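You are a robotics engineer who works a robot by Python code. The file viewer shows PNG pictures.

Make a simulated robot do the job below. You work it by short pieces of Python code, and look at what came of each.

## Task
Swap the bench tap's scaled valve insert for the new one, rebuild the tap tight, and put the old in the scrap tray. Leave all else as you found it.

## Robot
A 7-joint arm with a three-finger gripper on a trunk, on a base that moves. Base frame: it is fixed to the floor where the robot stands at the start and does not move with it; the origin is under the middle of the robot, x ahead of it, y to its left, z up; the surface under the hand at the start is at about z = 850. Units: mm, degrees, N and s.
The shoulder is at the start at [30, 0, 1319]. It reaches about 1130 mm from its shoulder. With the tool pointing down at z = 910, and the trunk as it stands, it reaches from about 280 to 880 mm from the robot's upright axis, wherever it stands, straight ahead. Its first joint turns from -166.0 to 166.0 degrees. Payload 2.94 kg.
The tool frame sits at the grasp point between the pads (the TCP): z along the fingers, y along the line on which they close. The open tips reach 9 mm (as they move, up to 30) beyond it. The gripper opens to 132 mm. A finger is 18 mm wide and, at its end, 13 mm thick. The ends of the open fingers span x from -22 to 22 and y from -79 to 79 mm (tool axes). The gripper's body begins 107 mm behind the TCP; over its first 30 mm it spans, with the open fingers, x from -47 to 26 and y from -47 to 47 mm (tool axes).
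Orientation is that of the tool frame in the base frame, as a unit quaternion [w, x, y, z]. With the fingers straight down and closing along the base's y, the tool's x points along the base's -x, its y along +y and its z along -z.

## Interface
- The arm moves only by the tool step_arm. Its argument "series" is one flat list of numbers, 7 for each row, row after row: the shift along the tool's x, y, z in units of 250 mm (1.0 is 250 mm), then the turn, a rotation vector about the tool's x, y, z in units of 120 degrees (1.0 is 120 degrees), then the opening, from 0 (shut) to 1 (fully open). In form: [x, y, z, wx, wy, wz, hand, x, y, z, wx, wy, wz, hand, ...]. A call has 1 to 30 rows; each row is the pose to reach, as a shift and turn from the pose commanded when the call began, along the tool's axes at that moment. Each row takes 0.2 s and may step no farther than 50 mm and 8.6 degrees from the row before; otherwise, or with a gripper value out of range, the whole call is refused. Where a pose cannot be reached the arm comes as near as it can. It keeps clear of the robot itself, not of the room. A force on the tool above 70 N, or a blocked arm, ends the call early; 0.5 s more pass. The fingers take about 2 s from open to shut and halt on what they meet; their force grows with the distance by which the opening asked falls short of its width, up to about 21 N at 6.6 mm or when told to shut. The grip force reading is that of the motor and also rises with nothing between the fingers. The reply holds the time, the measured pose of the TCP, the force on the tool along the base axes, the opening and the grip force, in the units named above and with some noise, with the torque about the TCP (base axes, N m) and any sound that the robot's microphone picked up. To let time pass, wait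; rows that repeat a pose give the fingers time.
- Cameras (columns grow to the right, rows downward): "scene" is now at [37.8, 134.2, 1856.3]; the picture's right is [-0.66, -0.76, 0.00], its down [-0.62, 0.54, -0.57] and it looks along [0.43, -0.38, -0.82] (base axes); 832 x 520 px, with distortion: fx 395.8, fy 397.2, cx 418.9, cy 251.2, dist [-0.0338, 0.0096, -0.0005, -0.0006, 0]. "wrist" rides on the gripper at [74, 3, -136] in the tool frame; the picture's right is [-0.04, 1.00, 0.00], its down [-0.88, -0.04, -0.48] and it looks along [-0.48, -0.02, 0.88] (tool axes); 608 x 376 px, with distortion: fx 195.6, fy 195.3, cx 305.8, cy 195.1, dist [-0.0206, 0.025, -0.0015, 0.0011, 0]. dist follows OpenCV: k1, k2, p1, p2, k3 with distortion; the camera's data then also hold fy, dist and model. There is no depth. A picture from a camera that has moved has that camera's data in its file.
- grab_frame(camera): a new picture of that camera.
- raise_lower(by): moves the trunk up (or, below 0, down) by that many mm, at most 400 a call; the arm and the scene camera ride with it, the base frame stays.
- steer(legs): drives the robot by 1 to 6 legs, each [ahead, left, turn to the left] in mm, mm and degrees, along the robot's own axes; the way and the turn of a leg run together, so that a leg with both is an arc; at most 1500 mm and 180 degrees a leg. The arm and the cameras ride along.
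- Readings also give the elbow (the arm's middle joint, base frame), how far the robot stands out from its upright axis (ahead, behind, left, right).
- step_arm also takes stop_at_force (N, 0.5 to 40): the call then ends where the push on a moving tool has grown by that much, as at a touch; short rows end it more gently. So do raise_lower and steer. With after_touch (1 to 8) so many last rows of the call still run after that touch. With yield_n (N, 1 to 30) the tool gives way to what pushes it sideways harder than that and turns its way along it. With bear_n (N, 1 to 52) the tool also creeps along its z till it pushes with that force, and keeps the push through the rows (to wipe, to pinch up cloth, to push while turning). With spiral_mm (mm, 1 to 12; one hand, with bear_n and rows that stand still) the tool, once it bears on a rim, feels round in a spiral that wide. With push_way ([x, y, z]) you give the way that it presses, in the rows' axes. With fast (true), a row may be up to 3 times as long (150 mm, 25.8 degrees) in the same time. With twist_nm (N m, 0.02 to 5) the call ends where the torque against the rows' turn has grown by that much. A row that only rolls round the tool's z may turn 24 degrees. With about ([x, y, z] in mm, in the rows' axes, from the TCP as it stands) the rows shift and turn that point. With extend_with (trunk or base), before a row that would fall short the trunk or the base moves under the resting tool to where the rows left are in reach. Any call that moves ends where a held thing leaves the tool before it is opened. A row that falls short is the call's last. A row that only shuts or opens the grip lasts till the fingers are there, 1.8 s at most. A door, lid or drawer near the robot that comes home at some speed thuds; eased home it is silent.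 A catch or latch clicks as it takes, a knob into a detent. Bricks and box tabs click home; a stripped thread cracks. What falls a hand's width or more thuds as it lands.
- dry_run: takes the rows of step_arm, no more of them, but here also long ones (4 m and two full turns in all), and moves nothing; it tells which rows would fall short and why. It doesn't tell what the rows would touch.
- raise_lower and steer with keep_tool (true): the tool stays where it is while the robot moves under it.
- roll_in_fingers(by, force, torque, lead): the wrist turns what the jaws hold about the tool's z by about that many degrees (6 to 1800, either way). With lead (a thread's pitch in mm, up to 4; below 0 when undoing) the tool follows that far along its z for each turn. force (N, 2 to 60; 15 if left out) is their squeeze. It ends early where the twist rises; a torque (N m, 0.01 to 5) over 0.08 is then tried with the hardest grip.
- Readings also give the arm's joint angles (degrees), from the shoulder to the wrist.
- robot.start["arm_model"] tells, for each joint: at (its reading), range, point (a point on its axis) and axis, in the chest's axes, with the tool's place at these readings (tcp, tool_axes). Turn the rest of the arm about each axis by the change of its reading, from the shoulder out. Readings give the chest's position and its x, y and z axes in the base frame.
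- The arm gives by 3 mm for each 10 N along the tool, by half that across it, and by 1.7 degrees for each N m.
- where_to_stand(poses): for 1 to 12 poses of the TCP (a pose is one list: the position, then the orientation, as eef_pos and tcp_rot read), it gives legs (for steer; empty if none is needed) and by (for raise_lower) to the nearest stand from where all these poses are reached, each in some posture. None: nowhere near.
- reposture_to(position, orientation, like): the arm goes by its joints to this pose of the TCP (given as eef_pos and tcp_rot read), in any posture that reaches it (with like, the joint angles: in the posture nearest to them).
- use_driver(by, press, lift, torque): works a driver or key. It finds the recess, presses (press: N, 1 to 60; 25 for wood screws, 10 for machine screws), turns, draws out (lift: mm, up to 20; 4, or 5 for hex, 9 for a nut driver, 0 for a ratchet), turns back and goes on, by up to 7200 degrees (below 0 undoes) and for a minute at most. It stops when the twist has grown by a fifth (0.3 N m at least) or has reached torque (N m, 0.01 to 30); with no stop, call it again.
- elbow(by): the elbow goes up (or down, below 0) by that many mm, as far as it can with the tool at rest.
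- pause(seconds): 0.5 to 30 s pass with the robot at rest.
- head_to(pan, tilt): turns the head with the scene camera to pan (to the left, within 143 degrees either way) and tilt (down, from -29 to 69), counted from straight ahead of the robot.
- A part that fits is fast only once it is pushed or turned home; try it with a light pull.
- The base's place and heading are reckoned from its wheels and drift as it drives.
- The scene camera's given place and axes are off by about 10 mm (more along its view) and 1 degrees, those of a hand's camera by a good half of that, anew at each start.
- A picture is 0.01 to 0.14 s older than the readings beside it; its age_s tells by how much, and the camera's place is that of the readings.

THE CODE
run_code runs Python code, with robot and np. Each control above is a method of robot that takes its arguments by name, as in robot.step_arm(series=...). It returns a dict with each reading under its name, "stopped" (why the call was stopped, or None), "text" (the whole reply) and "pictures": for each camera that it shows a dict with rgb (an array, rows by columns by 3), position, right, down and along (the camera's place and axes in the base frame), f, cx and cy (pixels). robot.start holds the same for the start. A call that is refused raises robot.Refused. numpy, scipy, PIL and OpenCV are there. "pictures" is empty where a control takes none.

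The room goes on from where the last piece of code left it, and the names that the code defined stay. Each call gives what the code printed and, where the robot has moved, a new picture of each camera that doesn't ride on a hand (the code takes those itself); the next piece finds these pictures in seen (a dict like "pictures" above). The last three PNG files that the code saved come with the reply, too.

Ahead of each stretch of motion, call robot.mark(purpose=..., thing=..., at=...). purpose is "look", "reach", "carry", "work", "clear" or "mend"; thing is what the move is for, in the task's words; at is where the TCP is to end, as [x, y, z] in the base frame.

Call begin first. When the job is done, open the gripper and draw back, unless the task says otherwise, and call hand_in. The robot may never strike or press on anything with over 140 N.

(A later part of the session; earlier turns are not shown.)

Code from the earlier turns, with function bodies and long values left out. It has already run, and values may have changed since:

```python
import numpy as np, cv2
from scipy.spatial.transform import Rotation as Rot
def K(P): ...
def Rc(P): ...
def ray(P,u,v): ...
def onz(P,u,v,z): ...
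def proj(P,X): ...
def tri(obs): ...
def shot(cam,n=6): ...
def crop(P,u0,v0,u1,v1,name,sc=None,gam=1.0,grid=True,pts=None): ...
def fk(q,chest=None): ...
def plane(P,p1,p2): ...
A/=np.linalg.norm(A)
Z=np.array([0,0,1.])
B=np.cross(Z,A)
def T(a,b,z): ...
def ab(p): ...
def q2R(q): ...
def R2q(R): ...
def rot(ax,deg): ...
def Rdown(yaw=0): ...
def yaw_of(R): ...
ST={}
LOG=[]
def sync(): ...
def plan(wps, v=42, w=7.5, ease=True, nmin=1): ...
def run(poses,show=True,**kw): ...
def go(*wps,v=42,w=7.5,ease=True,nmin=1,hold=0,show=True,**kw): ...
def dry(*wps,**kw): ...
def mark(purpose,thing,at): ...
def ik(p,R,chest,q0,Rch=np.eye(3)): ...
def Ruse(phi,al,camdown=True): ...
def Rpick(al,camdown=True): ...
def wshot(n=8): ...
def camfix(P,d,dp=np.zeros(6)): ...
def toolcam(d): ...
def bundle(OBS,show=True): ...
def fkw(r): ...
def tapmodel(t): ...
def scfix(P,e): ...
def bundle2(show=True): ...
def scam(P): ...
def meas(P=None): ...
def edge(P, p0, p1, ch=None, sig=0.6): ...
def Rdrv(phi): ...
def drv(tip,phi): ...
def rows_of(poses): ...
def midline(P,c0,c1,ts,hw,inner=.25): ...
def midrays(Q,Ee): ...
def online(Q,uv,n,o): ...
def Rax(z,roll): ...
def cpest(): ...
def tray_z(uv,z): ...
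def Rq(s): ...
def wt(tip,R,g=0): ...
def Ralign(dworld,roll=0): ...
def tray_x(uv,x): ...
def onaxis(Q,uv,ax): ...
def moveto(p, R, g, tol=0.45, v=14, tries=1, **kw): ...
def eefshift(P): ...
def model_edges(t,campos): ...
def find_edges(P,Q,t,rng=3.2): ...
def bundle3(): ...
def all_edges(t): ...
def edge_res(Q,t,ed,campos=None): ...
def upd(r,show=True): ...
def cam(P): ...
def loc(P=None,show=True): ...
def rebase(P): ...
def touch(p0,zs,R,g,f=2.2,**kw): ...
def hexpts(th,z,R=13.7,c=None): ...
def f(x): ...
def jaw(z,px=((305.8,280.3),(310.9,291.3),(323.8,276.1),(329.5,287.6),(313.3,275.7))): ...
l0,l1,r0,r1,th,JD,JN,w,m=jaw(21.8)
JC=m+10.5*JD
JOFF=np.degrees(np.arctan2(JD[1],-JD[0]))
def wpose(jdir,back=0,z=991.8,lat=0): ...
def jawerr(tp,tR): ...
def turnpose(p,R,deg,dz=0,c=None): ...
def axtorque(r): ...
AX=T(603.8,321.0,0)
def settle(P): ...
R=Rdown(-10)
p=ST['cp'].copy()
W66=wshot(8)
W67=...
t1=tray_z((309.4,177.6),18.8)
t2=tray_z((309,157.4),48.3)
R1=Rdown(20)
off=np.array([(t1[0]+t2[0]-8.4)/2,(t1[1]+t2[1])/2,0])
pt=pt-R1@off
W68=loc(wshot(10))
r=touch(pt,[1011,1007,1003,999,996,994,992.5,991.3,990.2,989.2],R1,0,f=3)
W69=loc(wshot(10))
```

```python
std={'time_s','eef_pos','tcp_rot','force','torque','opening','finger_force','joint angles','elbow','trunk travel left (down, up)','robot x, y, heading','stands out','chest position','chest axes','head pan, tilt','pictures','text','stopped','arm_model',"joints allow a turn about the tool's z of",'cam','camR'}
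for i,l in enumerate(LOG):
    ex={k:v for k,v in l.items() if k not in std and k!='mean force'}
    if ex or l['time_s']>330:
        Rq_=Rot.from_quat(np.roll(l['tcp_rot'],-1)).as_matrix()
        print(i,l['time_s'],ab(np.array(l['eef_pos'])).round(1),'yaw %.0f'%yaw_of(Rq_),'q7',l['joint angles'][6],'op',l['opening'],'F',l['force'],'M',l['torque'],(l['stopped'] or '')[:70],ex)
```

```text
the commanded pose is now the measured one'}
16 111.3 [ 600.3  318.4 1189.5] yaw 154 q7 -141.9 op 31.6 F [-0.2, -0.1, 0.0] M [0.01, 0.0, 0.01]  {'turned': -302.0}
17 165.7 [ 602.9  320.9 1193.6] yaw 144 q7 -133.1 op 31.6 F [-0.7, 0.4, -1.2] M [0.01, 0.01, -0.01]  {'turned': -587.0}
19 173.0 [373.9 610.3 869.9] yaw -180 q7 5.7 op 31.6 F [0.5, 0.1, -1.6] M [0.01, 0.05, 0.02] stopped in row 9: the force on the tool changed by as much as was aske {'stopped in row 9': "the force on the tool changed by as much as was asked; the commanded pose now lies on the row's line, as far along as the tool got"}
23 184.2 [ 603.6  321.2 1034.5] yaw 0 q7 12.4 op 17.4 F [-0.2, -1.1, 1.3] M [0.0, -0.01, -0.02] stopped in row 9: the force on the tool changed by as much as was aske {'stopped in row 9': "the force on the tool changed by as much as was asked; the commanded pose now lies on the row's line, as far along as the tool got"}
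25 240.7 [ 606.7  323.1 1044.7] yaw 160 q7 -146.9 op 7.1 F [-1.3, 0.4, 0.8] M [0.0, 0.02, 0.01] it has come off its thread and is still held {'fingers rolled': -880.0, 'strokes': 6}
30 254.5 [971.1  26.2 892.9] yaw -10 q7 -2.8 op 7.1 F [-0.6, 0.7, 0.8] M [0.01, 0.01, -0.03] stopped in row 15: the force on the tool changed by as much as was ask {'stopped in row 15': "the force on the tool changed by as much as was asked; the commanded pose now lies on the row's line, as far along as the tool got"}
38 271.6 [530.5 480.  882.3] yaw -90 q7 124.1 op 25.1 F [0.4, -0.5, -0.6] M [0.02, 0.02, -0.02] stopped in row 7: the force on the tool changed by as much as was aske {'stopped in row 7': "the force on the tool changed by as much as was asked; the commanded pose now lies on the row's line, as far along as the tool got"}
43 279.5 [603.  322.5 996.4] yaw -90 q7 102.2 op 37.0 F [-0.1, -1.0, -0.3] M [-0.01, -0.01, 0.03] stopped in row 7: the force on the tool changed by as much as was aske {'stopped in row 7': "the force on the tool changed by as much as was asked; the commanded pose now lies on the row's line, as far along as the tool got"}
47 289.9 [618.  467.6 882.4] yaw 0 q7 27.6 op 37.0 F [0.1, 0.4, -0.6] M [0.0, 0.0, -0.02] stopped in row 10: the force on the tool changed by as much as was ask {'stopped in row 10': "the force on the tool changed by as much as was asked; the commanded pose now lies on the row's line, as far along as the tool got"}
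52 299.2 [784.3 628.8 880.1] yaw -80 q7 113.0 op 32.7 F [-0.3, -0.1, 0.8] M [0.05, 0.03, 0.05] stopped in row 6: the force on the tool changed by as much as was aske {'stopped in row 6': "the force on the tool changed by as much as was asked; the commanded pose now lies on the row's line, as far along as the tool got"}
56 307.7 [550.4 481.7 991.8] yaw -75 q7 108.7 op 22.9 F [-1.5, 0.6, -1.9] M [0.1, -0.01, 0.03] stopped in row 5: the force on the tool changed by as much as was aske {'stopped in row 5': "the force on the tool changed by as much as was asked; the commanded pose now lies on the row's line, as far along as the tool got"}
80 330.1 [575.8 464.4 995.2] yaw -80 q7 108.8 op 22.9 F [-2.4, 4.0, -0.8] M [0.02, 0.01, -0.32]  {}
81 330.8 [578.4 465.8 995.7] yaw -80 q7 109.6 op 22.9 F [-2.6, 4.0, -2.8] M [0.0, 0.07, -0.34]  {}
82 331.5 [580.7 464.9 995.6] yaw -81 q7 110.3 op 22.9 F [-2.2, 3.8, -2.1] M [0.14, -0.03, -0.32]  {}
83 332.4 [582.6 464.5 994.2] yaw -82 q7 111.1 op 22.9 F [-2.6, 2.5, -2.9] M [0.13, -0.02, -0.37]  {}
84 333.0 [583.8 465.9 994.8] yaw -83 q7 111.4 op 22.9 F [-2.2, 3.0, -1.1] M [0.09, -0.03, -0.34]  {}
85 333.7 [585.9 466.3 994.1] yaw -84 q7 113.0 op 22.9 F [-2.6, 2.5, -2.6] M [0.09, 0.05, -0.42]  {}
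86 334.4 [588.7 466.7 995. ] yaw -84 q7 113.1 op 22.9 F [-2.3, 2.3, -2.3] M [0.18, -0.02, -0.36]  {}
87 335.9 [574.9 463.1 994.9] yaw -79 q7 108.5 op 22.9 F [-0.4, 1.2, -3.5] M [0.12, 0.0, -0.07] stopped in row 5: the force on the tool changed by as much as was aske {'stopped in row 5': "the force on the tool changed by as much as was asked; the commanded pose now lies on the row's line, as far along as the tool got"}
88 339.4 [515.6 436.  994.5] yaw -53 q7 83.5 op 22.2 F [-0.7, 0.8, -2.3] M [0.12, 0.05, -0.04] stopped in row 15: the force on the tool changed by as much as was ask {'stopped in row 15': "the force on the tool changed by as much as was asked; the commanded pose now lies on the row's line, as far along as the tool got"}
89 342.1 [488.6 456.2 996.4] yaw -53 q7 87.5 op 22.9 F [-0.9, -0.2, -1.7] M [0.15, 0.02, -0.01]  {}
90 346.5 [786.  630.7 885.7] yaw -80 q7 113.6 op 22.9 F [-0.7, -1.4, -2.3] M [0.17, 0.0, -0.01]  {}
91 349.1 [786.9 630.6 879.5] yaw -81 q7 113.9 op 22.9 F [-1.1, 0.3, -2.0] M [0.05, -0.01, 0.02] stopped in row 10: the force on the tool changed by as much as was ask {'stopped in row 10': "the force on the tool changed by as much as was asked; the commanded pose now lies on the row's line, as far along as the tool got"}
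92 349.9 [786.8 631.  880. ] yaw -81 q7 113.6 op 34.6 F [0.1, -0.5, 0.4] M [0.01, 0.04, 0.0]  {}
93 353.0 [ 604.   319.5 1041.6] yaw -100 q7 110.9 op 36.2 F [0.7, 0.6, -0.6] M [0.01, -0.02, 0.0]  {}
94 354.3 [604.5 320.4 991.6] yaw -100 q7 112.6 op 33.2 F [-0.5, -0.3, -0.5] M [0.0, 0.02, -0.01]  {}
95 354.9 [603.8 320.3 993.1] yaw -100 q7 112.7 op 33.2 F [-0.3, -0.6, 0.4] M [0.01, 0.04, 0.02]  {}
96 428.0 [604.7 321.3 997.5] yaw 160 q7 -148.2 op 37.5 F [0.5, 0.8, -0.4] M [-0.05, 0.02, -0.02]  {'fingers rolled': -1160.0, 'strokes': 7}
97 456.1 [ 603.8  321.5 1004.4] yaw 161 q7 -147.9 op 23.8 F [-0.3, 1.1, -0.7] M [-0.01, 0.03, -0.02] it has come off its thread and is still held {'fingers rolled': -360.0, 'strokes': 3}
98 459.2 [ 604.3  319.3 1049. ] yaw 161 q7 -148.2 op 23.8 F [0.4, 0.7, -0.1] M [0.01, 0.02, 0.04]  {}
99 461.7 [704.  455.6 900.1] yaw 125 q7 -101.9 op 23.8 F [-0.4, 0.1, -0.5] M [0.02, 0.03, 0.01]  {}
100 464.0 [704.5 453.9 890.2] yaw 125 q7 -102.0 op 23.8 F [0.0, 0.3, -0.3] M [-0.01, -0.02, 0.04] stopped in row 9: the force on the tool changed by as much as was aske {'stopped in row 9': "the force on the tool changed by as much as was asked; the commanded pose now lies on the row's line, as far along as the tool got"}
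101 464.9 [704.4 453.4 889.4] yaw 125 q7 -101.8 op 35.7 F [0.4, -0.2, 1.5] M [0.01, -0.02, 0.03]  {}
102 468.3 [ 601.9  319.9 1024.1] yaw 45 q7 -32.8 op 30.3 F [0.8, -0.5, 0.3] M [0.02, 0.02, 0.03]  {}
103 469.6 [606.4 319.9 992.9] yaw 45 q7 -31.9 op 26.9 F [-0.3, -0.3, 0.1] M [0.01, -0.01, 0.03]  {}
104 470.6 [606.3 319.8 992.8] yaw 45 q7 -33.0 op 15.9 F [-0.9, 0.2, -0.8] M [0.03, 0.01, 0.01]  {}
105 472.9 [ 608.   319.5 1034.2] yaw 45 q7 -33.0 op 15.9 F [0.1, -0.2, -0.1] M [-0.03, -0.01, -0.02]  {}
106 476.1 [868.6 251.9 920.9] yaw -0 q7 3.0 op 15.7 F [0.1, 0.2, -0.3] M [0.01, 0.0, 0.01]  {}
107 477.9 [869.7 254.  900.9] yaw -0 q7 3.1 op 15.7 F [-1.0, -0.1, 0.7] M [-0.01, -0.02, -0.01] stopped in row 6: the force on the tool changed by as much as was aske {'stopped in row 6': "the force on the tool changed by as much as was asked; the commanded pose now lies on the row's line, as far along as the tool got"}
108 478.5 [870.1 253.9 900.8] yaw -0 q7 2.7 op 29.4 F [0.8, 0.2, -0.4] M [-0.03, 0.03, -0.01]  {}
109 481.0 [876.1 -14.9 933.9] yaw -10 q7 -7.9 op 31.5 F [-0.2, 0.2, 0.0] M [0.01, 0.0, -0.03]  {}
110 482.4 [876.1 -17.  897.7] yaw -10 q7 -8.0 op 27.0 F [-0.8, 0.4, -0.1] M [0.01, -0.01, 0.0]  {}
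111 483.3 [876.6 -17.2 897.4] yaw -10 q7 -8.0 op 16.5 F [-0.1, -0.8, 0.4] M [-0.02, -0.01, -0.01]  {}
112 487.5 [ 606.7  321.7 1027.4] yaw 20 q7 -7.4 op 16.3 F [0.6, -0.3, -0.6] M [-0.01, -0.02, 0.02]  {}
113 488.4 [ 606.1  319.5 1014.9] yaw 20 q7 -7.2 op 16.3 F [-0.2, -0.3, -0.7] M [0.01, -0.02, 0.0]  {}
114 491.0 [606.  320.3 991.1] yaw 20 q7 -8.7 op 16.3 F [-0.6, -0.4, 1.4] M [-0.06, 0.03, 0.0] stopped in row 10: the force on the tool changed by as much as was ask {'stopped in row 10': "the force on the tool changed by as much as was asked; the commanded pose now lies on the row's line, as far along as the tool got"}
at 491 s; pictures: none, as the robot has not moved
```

```python
print(JC,JD,JN,JOFF)
for i,l in enumerate(LOG):
    if 53<=i<=89:
        Rq_=Rot.from_quat(np.roll(l['tcp_rot'],-1)).as_matrix();p=np.array(l['eef_pos']);F=np.array(l.get('mean force',l['force']))
        print(i,l['time_s'],ab(p).round(1),'yaw %.1f'%yaw_of(Rq_),'op',l['opening'],'F',ab(F).round(1),'M',l['torque'],'ax %.2f'%(np.cross((p-AX)/1000,F)[2]+l['torque'][2]),(l['stopped'] or '')[:40], 'sound' in l['text'])
```

```text
[-146.9    4.3    0. ] [-0.96  0.27  0.  ] [0.27 0.96 0.  ] 15.906380156887506
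53 300.9 [785.4 629.2 880.1] yaw -80.6 op 22.9 F [-0.2  0.3  0.2] M [-0.03, -0.06, 0.02] ax 0.12  False
54 303.0 [784.6 629.8 893.4] yaw -80.7 op 22.9 F [-0.2 -0.  -3.1] M [0.17, 0.0, 0.03] ax 0.10  False
55 306.2 [544.8 490.9 995.9] yaw -75.7 op 22.9 F [ 0.3  0.5 -3.5] M [0.18, 0.02, 0.0] ax -0.09  False
56 307.7 [550.4 481.7 991.8] yaw -75.3 op 22.9 F [-1.6  0.1 -1.9] M [0.1, -0.01, 0.03] ax 0.29 stopped in row 5: the force on the tool  False
57 311.1 [565.1 461.2 995.3] yaw -75.6 op 22.9 F [-2.7  3.3 -2. ] M [0.13, 0.04, -0.25] ax -0.00  False
58 311.9 [561.7 461.1 996.3] yaw -74.0 op 22.9 F [-3.7  2.3 -2.8] M [0.08, 0.03, -0.35] ax 0.07  False
59 312.7 [557.4 460.  995.3] yaw -72.4 op 22.9 F [-2.   1.1 -1.2] M [0.04, 0.0, -0.27] ax -0.04  False
60 313.4 [554.  457.4 995.8] yaw -70.6 op 22.9 F [-2.   2.8 -1.4] M [0.03, -0.04, -0.16] ax -0.03  False
61 314.1 [551.4 458.  994.8] yaw -69.3 op 22.9 F [-2.   2.5 -2. ] M [0.03, -0.04, -0.21] ax -0.07  False
62 315.0 [546.2 455.8 995.5] yaw -67.9 op 22.9 F [-2.   0.6 -2.1] M [0.12, 0.02, -0.27] ax -0.03  False
63 315.7 [543.4 453.4 996.2] yaw -66.3 op 22.9 F [-2.7  2.6 -0.9] M [0.14, -0.06, -0.21] ax -0.01  False
64 316.5 [539.6 453.4 995.5] yaw -64.7 op 22.9 F [-2.9  1.9 -0.8] M [-0.03, -0.05, -0.28] ax -0.02  False
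65 317.2 [537.7 450.9 996. ] yaw -63.4 op 22.9 F [-3.9  2.9 -0.8] M [0.01, 0.0, -0.29] ax 0.03  False
66 318.0 [533.5 448.6 995.6] yaw -61.7 op 22.9 F [-1.7  2.3 -2.8] M [0.03, 0.01, -0.2] ax -0.15  False
67 318.7 [530.9 447.1 996. ] yaw -60.5 op 22.9 F [-1.5  2.8 -2.7] M [0.19, 0.0, -0.13] ax -0.14  False
68 319.4 [527.4 443.5 995.6] yaw -58.9 op 22.9 F [-2.   1.1 -2. ] M [0.14, 0.02, -0.11] ax 0.05  False
69 320.3 [523.3 442.9 994.6] yaw -57.5 op 22.9 F [-2.2  1.6 -2.8] M [0.14, 0.03, -0.17] ax -0.03  False
70 322.3 [558.6 459.9 996.1] yaw -72.7 op 22.9 F [-4.2  2.2 -2.9] M [0.2, 0.06, -0.35] ax 0.13  False
71 322.9 [560.  459.8 995.6] yaw -73.4 op 22.9 F [-3.4  2.3 -1.8] M [0.03, 0.03, -0.3] ax 0.07  False
72 324.0 [562.1 461.8 997. ] yaw -74.0 op 22.9 F [-3.   0.9 -2.6] M [0.16, 0.05, -0.32] ax 0.07  False
73 324.9 [563.5 461.8 994.6] yaw -74.9 op 22.9 F [-3.5  1.1 -2. ] M [0.1, 0.08, -0.4] ax 0.05  False
74 325.6 [563.6 461.4 994.4] yaw -75.3 op 22.9 F [-3.2  2.3 -1.6] M [0.03, 0.01, -0.26] ax 0.10  False
75 326.3 [567.1 461.5 995.2] yaw -76.1 op 22.9 F [-2.8  1.7 -1.2] M [0.02, -0.01, -0.23] ax 0.10  False
76 327.0 [568.7 462.4 993.8] yaw -77.0 op 22.9 F [-3.   2.3 -1. ] M [0.06, 0.06, -0.25] ax 0.10  False
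77 327.7 [569.7 463.5 995.9] yaw -77.4 op 22.9 F [-3.4  2.9 -2.2] M [0.17, 0.01, -0.32] ax 0.06  False
78 328.4 [573.  463.6 996.3] yaw -78.4 op 22.9 F [-3.1  2.8 -1.4] M [0.01, 0.01, -0.25] ax 0.11  False
79 329.4 [574.5 464.2 995. ] yaw -79.1 op 22.9 F [-3.9  3.1 -1.9] M [0.08, 0.06, -0.34] ax 0.13  False
80 330.1 [575.8 464.4 995.2] yaw -79.7 op 22.9 F [-3.9  3.  -1.7] M [0.02, 0.01, -0.32] ax 0.15  False
81 330.8 [578.4 465.8 995.7] yaw -80.5 op 22.9 F [-3.7  3.2 -1.2] M [0.0, 0.07, -0.34] ax 0.11  False
82 331.5 [580.7 464.9 995.6] yaw -81.4 op 22.9 F [-3.2  2.5 -2.6] M [0.14, -0.03, -0.32] ax 0.08  False
83 332.4 [582.6 464.5 994.2] yaw -82.2 op 22.9 F [-3.4  2.2 -2.4] M [0.13, -0.02, -0.37] ax 0.07  False
84 333.0 [583.8 465.9 994.8] yaw -82.7 op 22.9 F [-3.   1.3 -1.4] M [0.09, -0.03, -0.34] ax 0.07  False
85 333.7 [585.9 466.3 994.1] yaw -83.8 op 22.9 F [-3.4  1.2 -1.9] M [0.09, 0.05, -0.42] ax 0.06  False
86 334.4 [588.7 466.7 995. ] yaw -84.3 op 22.9 F [-3.3  1.5 -2.7] M [0.18, -0.02, -0.36] ax 0.09  False
87 335.9 [574.9 463.1 994.9] yaw -79.4 op 22.9 F [-0.8  1.  -3.5] M [0.12, 0.0, -0.07] ax 0.01 stopped in row 5: the force on the tool  False
88 339.4 [515.6 436.  994.5] yaw -53.2 op 22.2 F [-0.9  0.5 -2.3] M [0.12, 0.05, -0.04] ax 0.02 stopped in row 15: the force on the tool False
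89 342.1 [488.6 456.2 996.4] yaw -53.2 op 22.9 F [-0.8 -0.5 -1.7] M [0.15, 0.02, -0.01] ax 0.15  False
at 491 s; pictures: none, as the robot has not moved
```

```python
R1=Rdown(20);p=ST['cp'].copy()
mark('clear','new valve insert',p+Z*30)
r=run([(p+Z*.5,R1,30)])
R=Rdown(65)
mark('reach','headgear',T(704.5,454.6,889.4))
r=go((p+Z*24,R1,33),(T(640,395,1024),Rdown(42),35),(T(696,450,985),Rdown(62),35),(T(704.5,454.6,930),R,35))
W70=wshot(10);crop(W70,0,0,608,376,'w.png',sc=2,gam=0.8);crop(W70,270,125,350,205,'w2.png',gam=0.8)
```

```text
t 491.8 abz [604.63 321.61 992.4 ] yaw 20.1 zax [  0.11  -0.38 -57.3 ] F [ 0.07 -0.19  0.4 ] M [ 0.01  0.03 -0.01] open 30.1 ff 0.0 q [ 7. 13. 44. 99. -1. 24. -6.] stop None {}
t 495.2 abz [702.42 454.44 930.1 ] yaw 65.0 zax [ -0.11  -0.29 -57.3 ] F [-0.12 -0.26  0.4 ] M [-0.03  0.01  0.01] open 34.9 ff 0.0 q [ -4.  34.  38.  77.  -0.  31. -42.] stop None {}
w.png origin 0 0 scale 2
w2.png origin 270 125 scale 13
at 495 s; pictures: scene, w.png, w2.png
```

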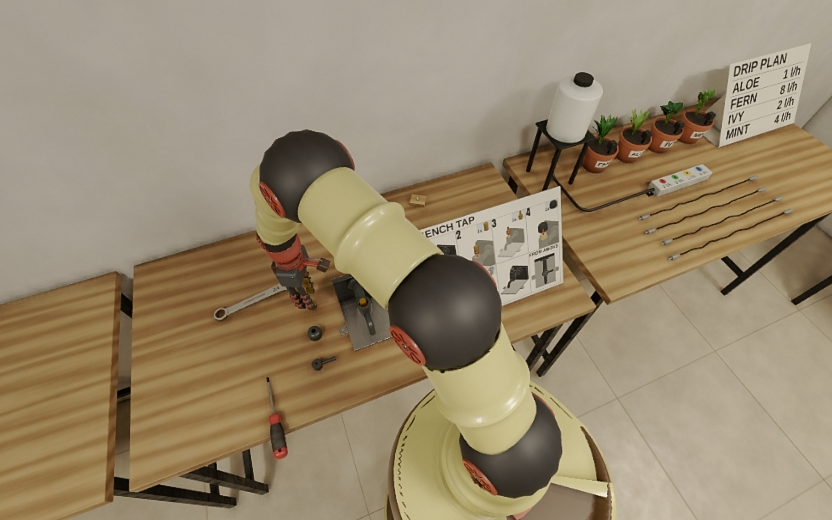

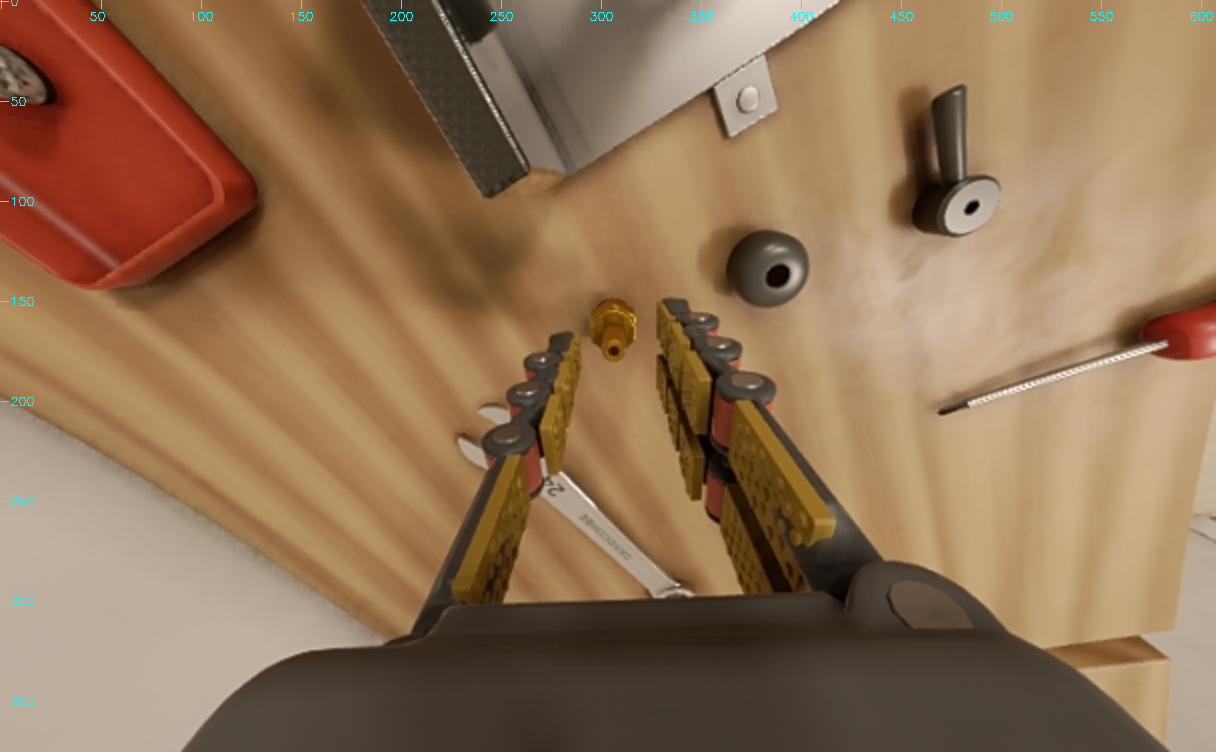

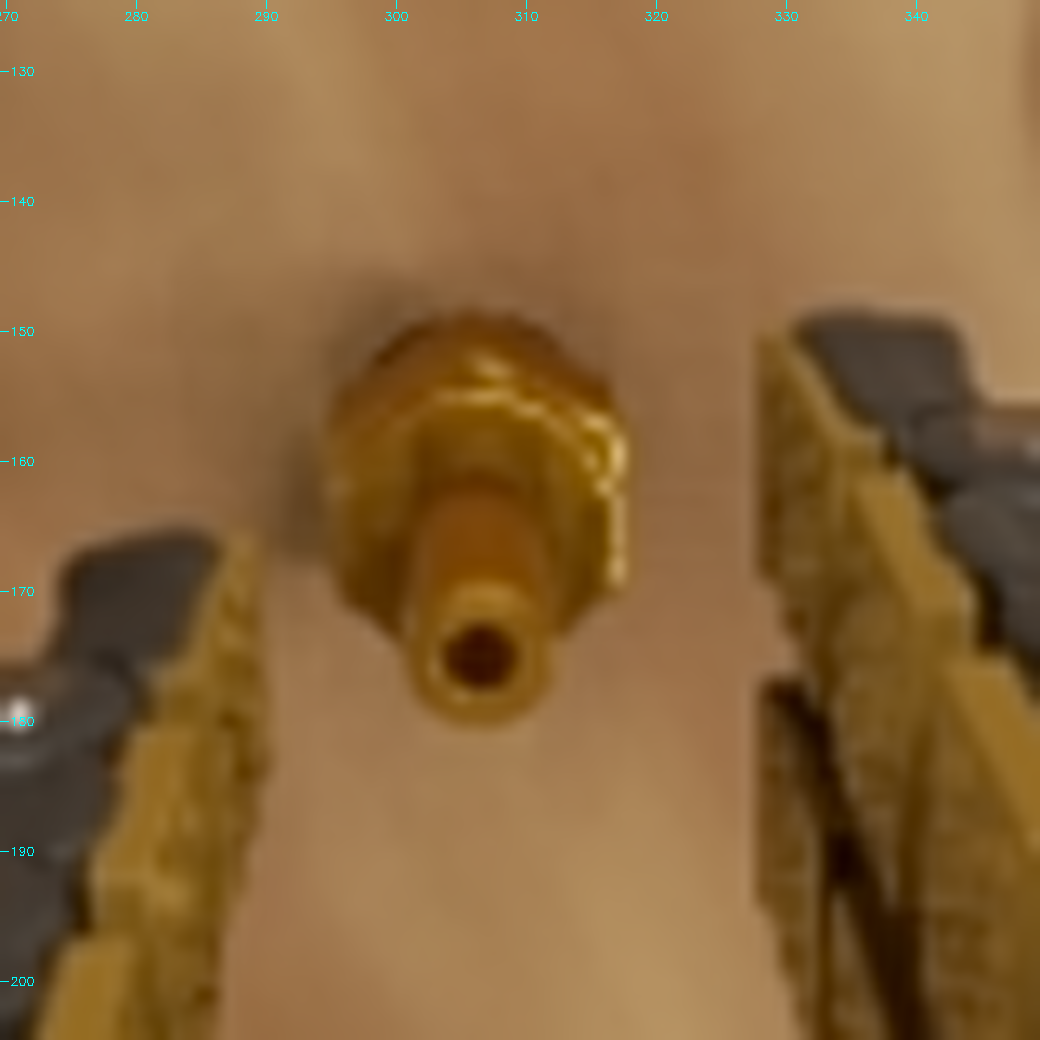

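```python
Q=cam(W70)
h1=onz(Q,306.5,175.0,897.5);h2=onz(Q,306.2,163.7,866.8);print(ab(h1),ab(h2),tray_z((306.5,175),32.6))
R=Rdown(65);sync()
p=(h1*2+h2)/3;p[2]=889.0;p=p-R[:,1]*0.3
mark('reach','headgear',p)
r=go((p+Z*24,R,35),(p,R,33),v=14)
W71=wshot(8);crop(W71,270,135,350,215,'w.png',gam=0.8)
print(ab(p))
```

```text
[705.49 455.93 897.5 ] [705.2  455.57 866.8 ] [-2.84 -2.14 32.6 ]
t 496.8 abz [706.93 456.   889.24] yaw 65.1 zax [  0.13  -0.09 -57.3 ] F [0.06 0.13 0.2 ] M [-0.04 -0.01 -0.01] open 32.7 ff 0.0 q [ -4.  39.  38.  74.   0.  28. -42.] stop None {}
w.png origin 270 135 scale 13
[705.67 455.69 889.  ]
at 497 s; pictures: scene, w.png
```

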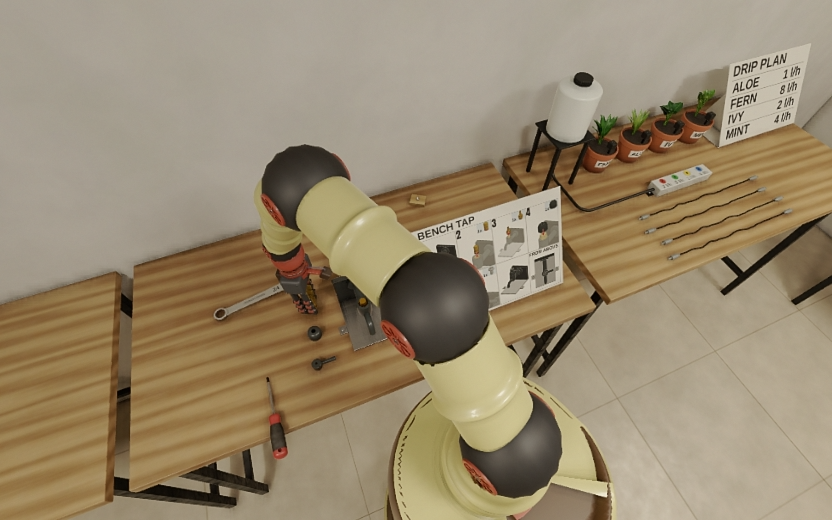

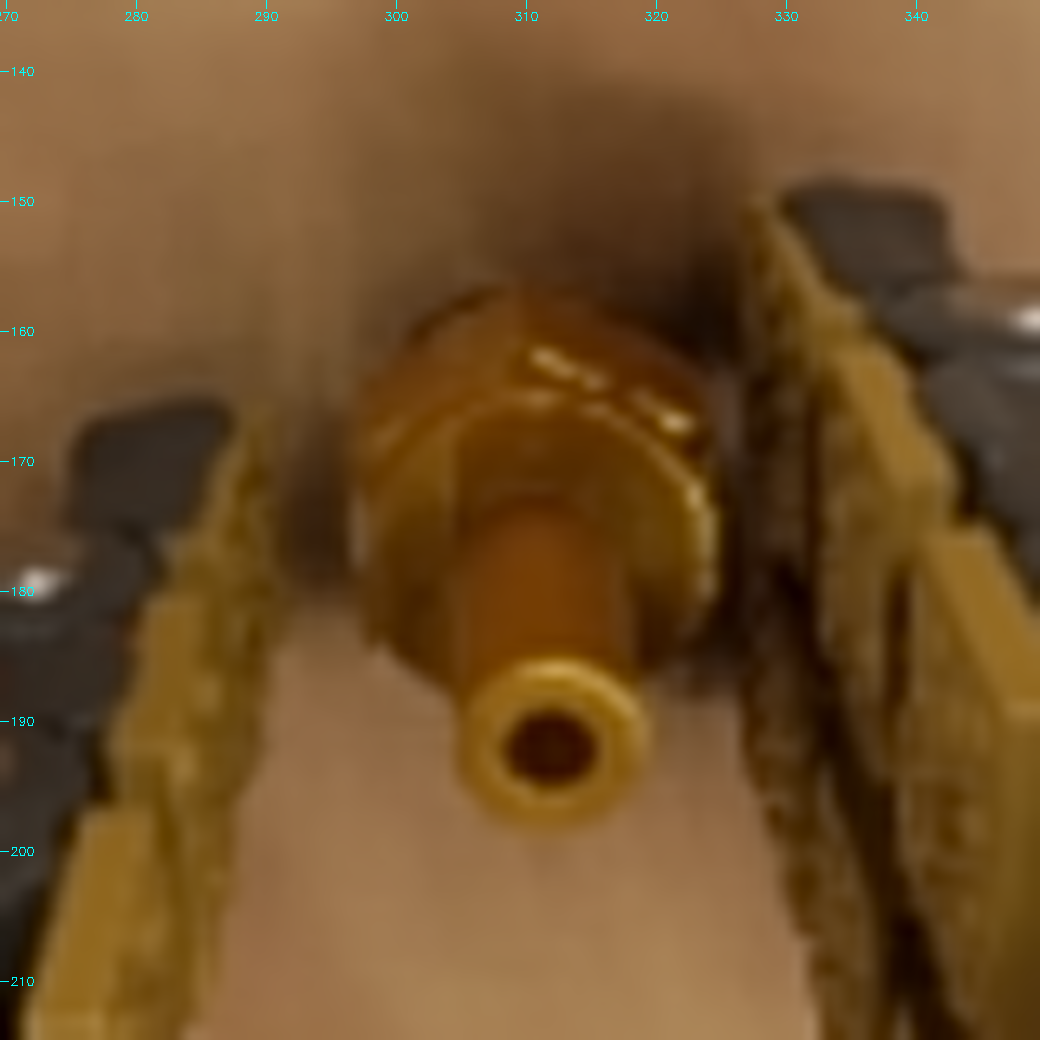

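```python
t=tray_z((311.9,192.0),-8.3);print(t,tray_z((310.6,176.5),18))
R=Rdown(65);p=ST['cp']+R@np.array([t[0],t[1]-0.2,0]);print(ab(p-ST['cp']))
r=run([(p,R,31),(p,R,0)])
W72=wshot(8);crop(W72,270,135,350,215,'w.png',gam=0.8)
```

```text
[ 0.33  1.54 -8.3 ] [ 1.74  1.46 18.  ]
[-1.35  0.27  0.  ]
t 497.9 abz [705.61 456.83 888.95] yaw 64.9 zax [  0.01  -0.18 -57.3 ] F [0.58 0.74 1.  ] M [0.03 0.03 0.01] open 23.9 ff 21.4 q [ -4.  39.  38.  74.  -0.  28. -42.] stop None {}
w.png origin 270 135 scale 13
at 498 s; pictures: scene, w.png
```

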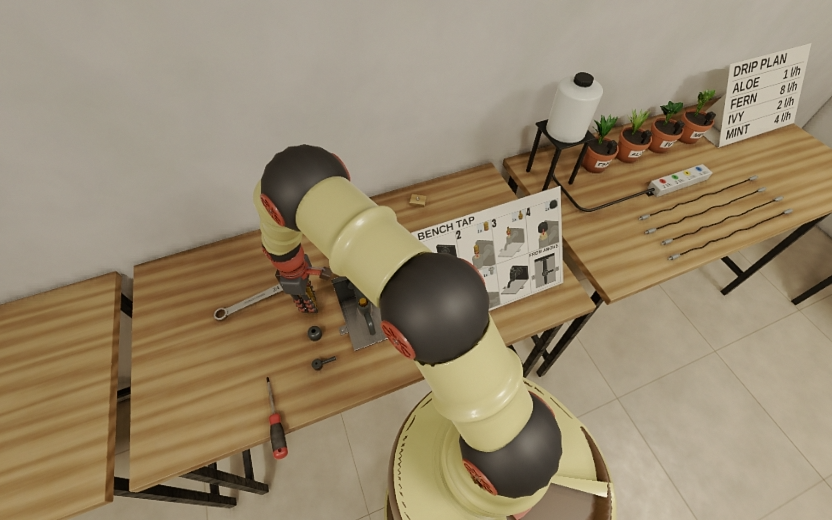

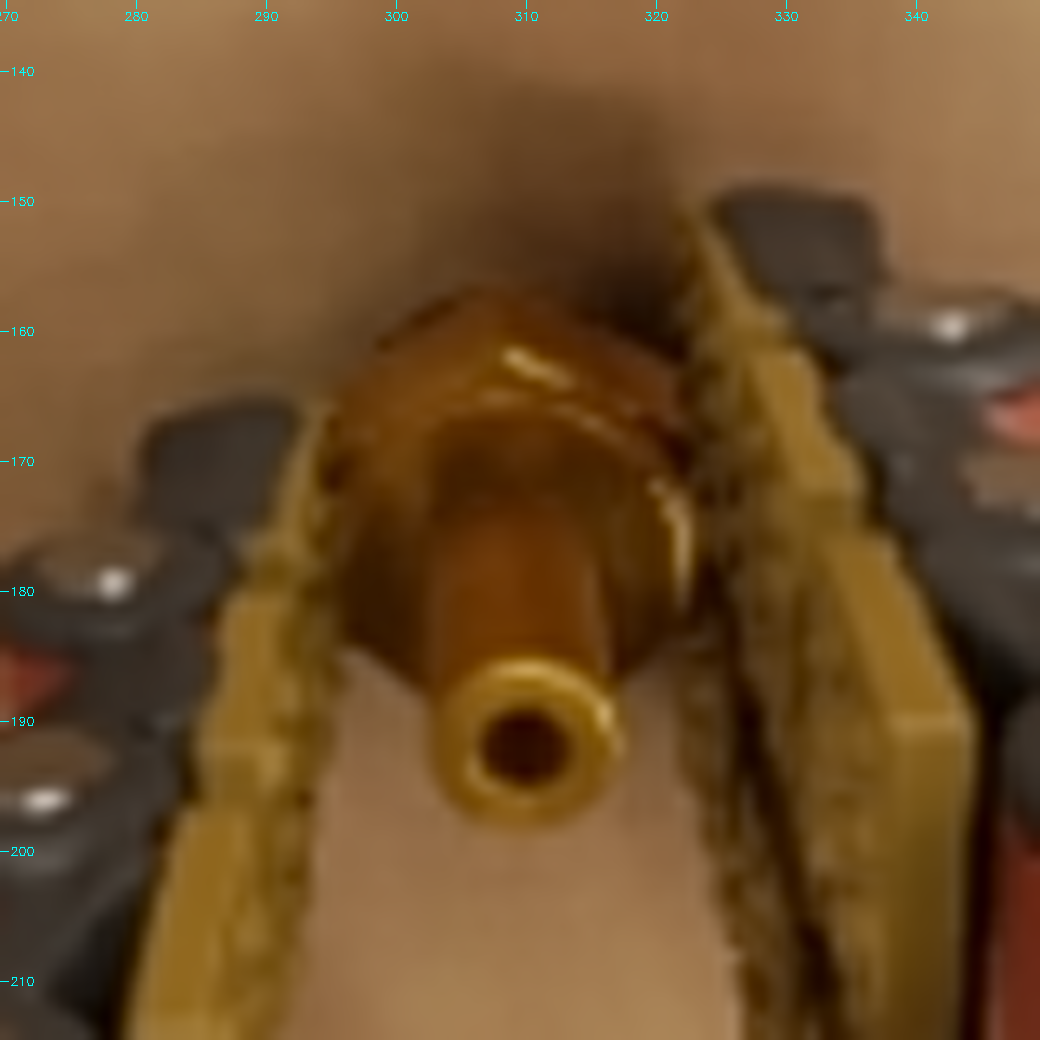

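```python
t=tray_z((309.9,192.0),-8.5);print(t)
p=ST['cp'].copy();R=Rdown(65);R1=Rdown(115)
pt=AX.copy();pt[2]=0;pt=pt-R1@np.array([t[0],t[1],0])
mark('carry','headgear',pt+Z*1000)
r=go((p+Z*40,R,0),(T(690,448,1010),Rdown(80),0),(T(635,375,1042),Rdown(102),0),(pt+Z*1034,R1,0),(pt+Z*1022,R1,0))
W73=loc(wshot(10));crop(W73,270,125,350,205,'w.png',gam=0.8);print('err',ab(W73['tcp']-pt))
```

```text
[ 0.52  0.02 -8.5 ]
t 500.5 abz [ 604.67  322.27 1021.23] yaw 114.6 zax [ -0.03   0.04 -57.3 ] F [ 0.1  -0.28 -0.2 ] M [ 0.03  0.02 -0.01] open 23.9 ff 20.8 q [   7.   10.   42.  100.    0.   27. -102.] stop None {}
loc [ 605.34  322.64 1021.68] vs readings [0.66 0.38 0.45] n 65 sd [0.17 0.15 0.31]
w.png origin 270 125 scale 13
err [   1.74    1.17 1021.68]
at 501 s; pictures: scene, w.png
```

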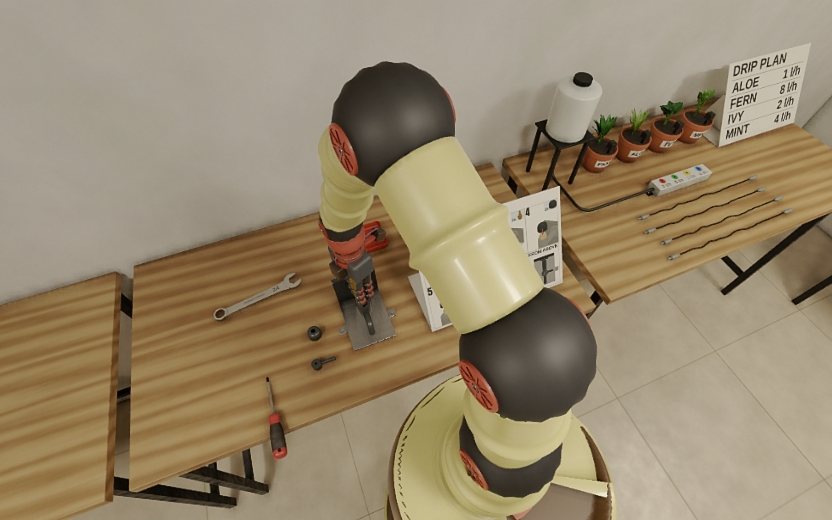

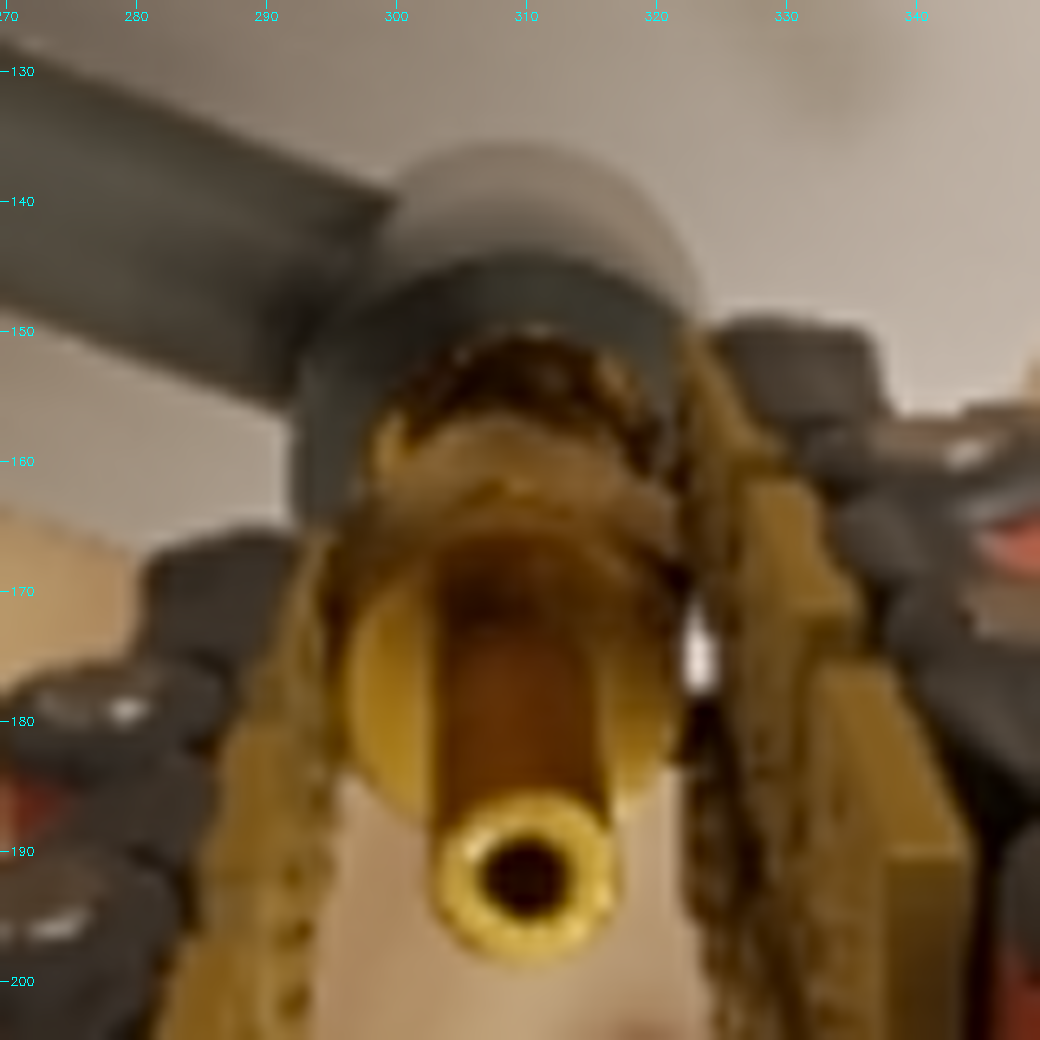

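```python
settle(W73)
r=go((pt+Z*1015,R1,0),v=8)
W74=loc(wshot(10));crop(W74,270,125,350,205,'w.png',gam=0.8);print('err',ab(W74['tcp']-pt))
```

```text
t 501.2 abz [ 603.57  320.7  1015.46] yaw 115.1 zax [ -0.07   0.08 -57.3 ] F [ 1.44 -0.76  0.3 ] M [0.02 0.01 0.  ] open 23.9 ff 20.4 q [   7.   11.   43.  100.    0.   26. -103.] stop None {}
loc [ 603.34  320.93 1015.31] vs readings [-0.23  0.22 -0.16] n 65 sd [0.17 0.15 0.29]
w.png origin 270 125 scale 13
err [  -0.26   -0.55 1015.31]
at 501 s; pictures: scene, w.png
```

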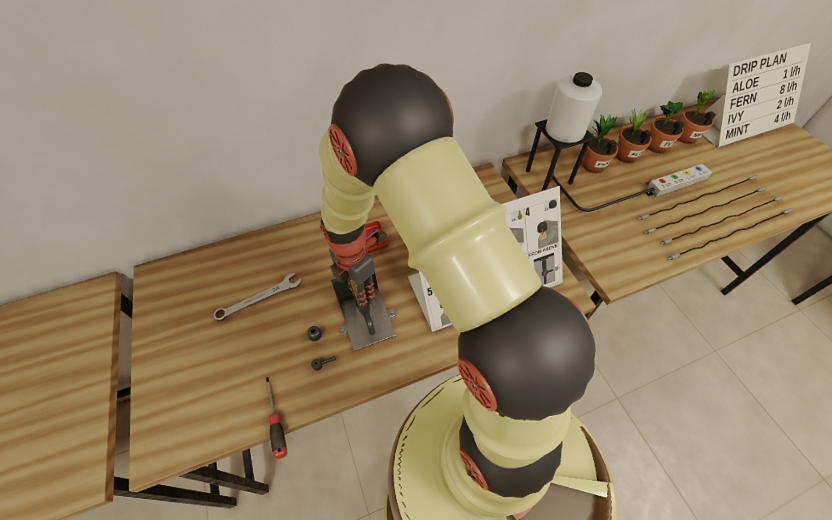

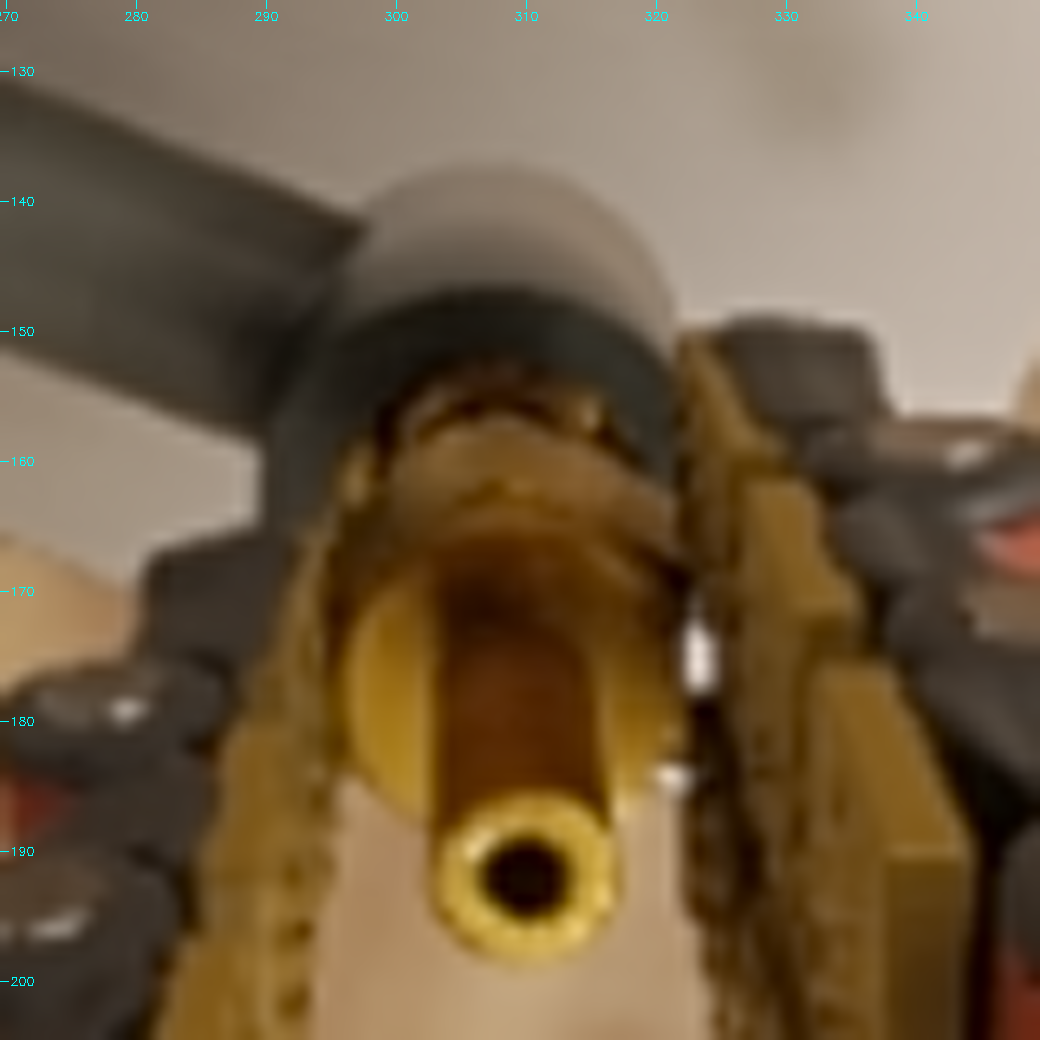

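```python
settle(W74)
r=touch(pt,[1013,1010,1007,1004,1002,1000.5,999,997.5,996.5],R1,0,f=3)
W75=loc(wshot(10));crop(W75,270,125,350,205,'w.png',gam=0.8);print('err',ab(W75['tcp']-pt));print(r['text'][-300:])
```

```text
t 502.2 abz [ 603.3   320.65 1013.86] yaw 115.1 zax [ -0.08   0.07 -57.3 ] F [-0.17  0.47  0.1 ] M [ 0.02  0.02 -0.04] open 23.9 ff 20.4 q [   7.   11.   43.  100.    0.   26. -103.] stop stopped in row 2: the force on the tool changed by as much as was asked; the commanded pose now lies on the row's line, as far along as the tool got {}
loc [ 603.66  321.04 1013.86] vs readings [0.36 0.39 0.  ] n 65 sd [0.17 0.16 0.3 ]
w.png origin 270 125 scale 13
err [   0.06   -0.43 1013.86]
est position: [185.5, 156.0, 1316.8]
chest axes: [[1.0, -0.0044, -0.0042], [0.0044, 1.0, -0.0005], [0.0042, 0.0005, 1.0]]
head pan, tilt: [-41.0, 54.8]
stopped in row 2: the force on the tool changed by as much as was asked; the commanded pose now lies on the row's line, as far along as the tool got
at 502 s; pictures: scene, w.png
```

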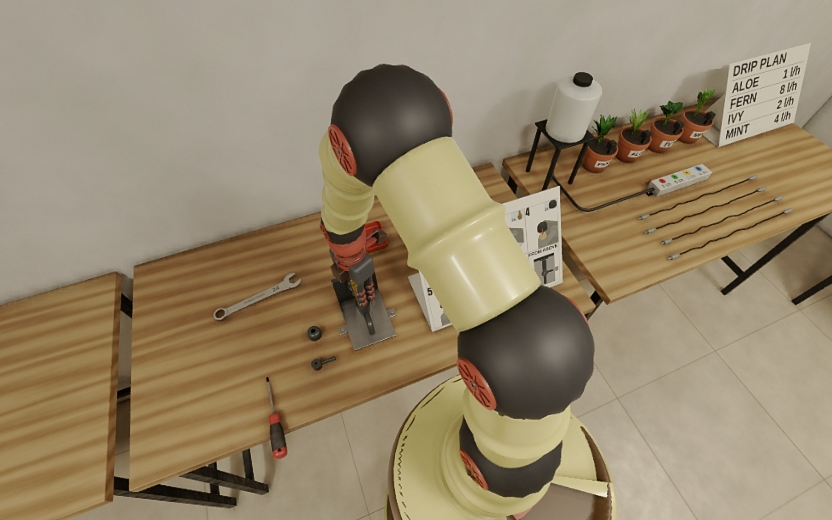

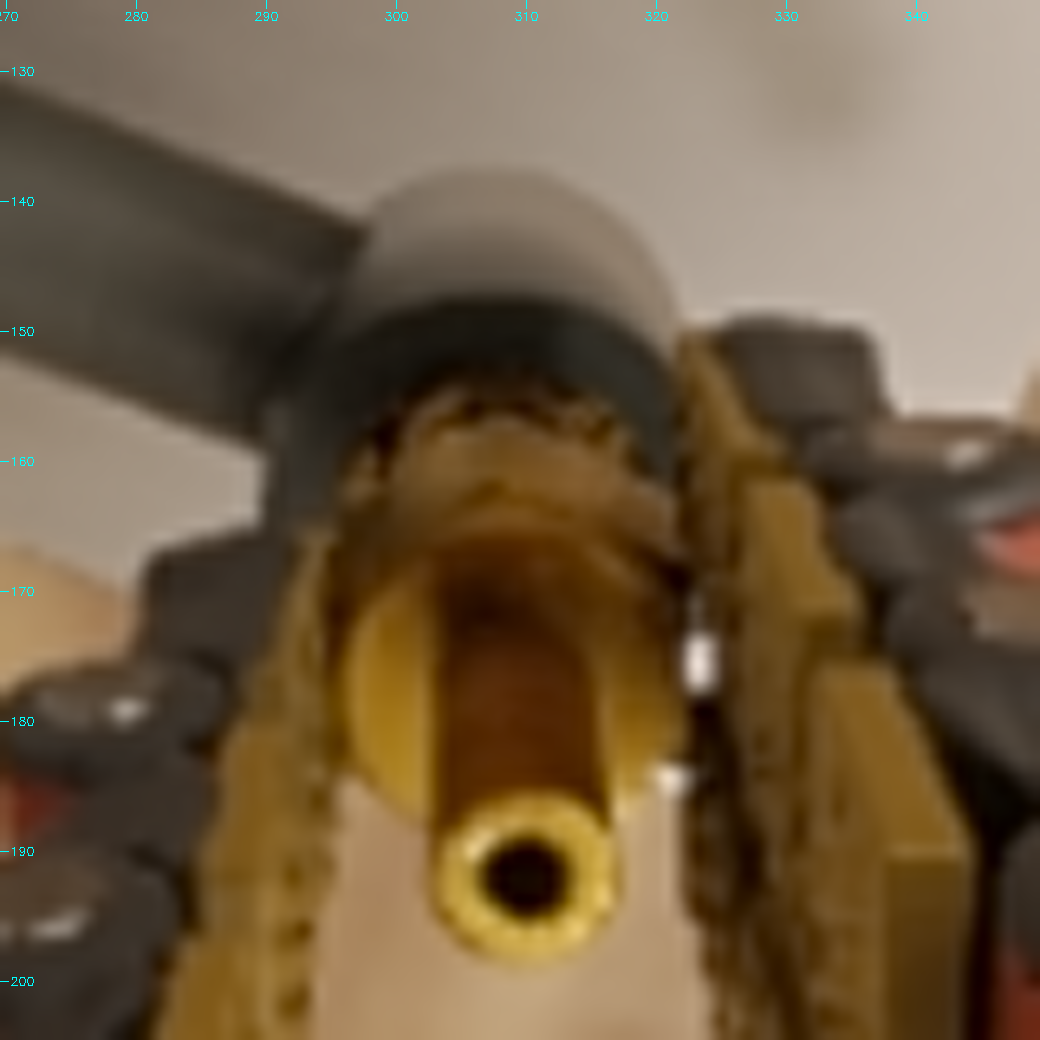

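```python
def circ(c,z,rad,n=24): return np.array([np.r_[c[:2],z]+rad*(np.cos(t)*A+np.sin(t)*B) for t in np.linspace(0,2*np.pi,n,endpoint=False)])
for nm,W in (('a.png',W73),('b.png',W75)):
    Q=cam(W);Rm=meas(W)[1];tp=W['tcp']
    hg=tp+Rm@np.array([.5,0,0])
    pts=np.r_[proj(Q,circ(AX,960.5,18.5,36)),proj(Q,circ(AX,960.5,11.3)),proj(Q,circ(hg,tp[2]-18,11.8)),proj(Q,circ(hg,tp[2]+8.5,5.75,12))]
    crop(W,280,135,340,205,nm,gam=0.6,pts=pts)
S=shot('scene',10);crop(S,335,270,395,330,'s.png',gam=0.7)
```

```text
a.png origin 280 135 scale 15
b.png origin 280 135 scale 15
s.png origin 335 270 scale 18
at 502 s; pictures: a.png, b.png, s.png
```

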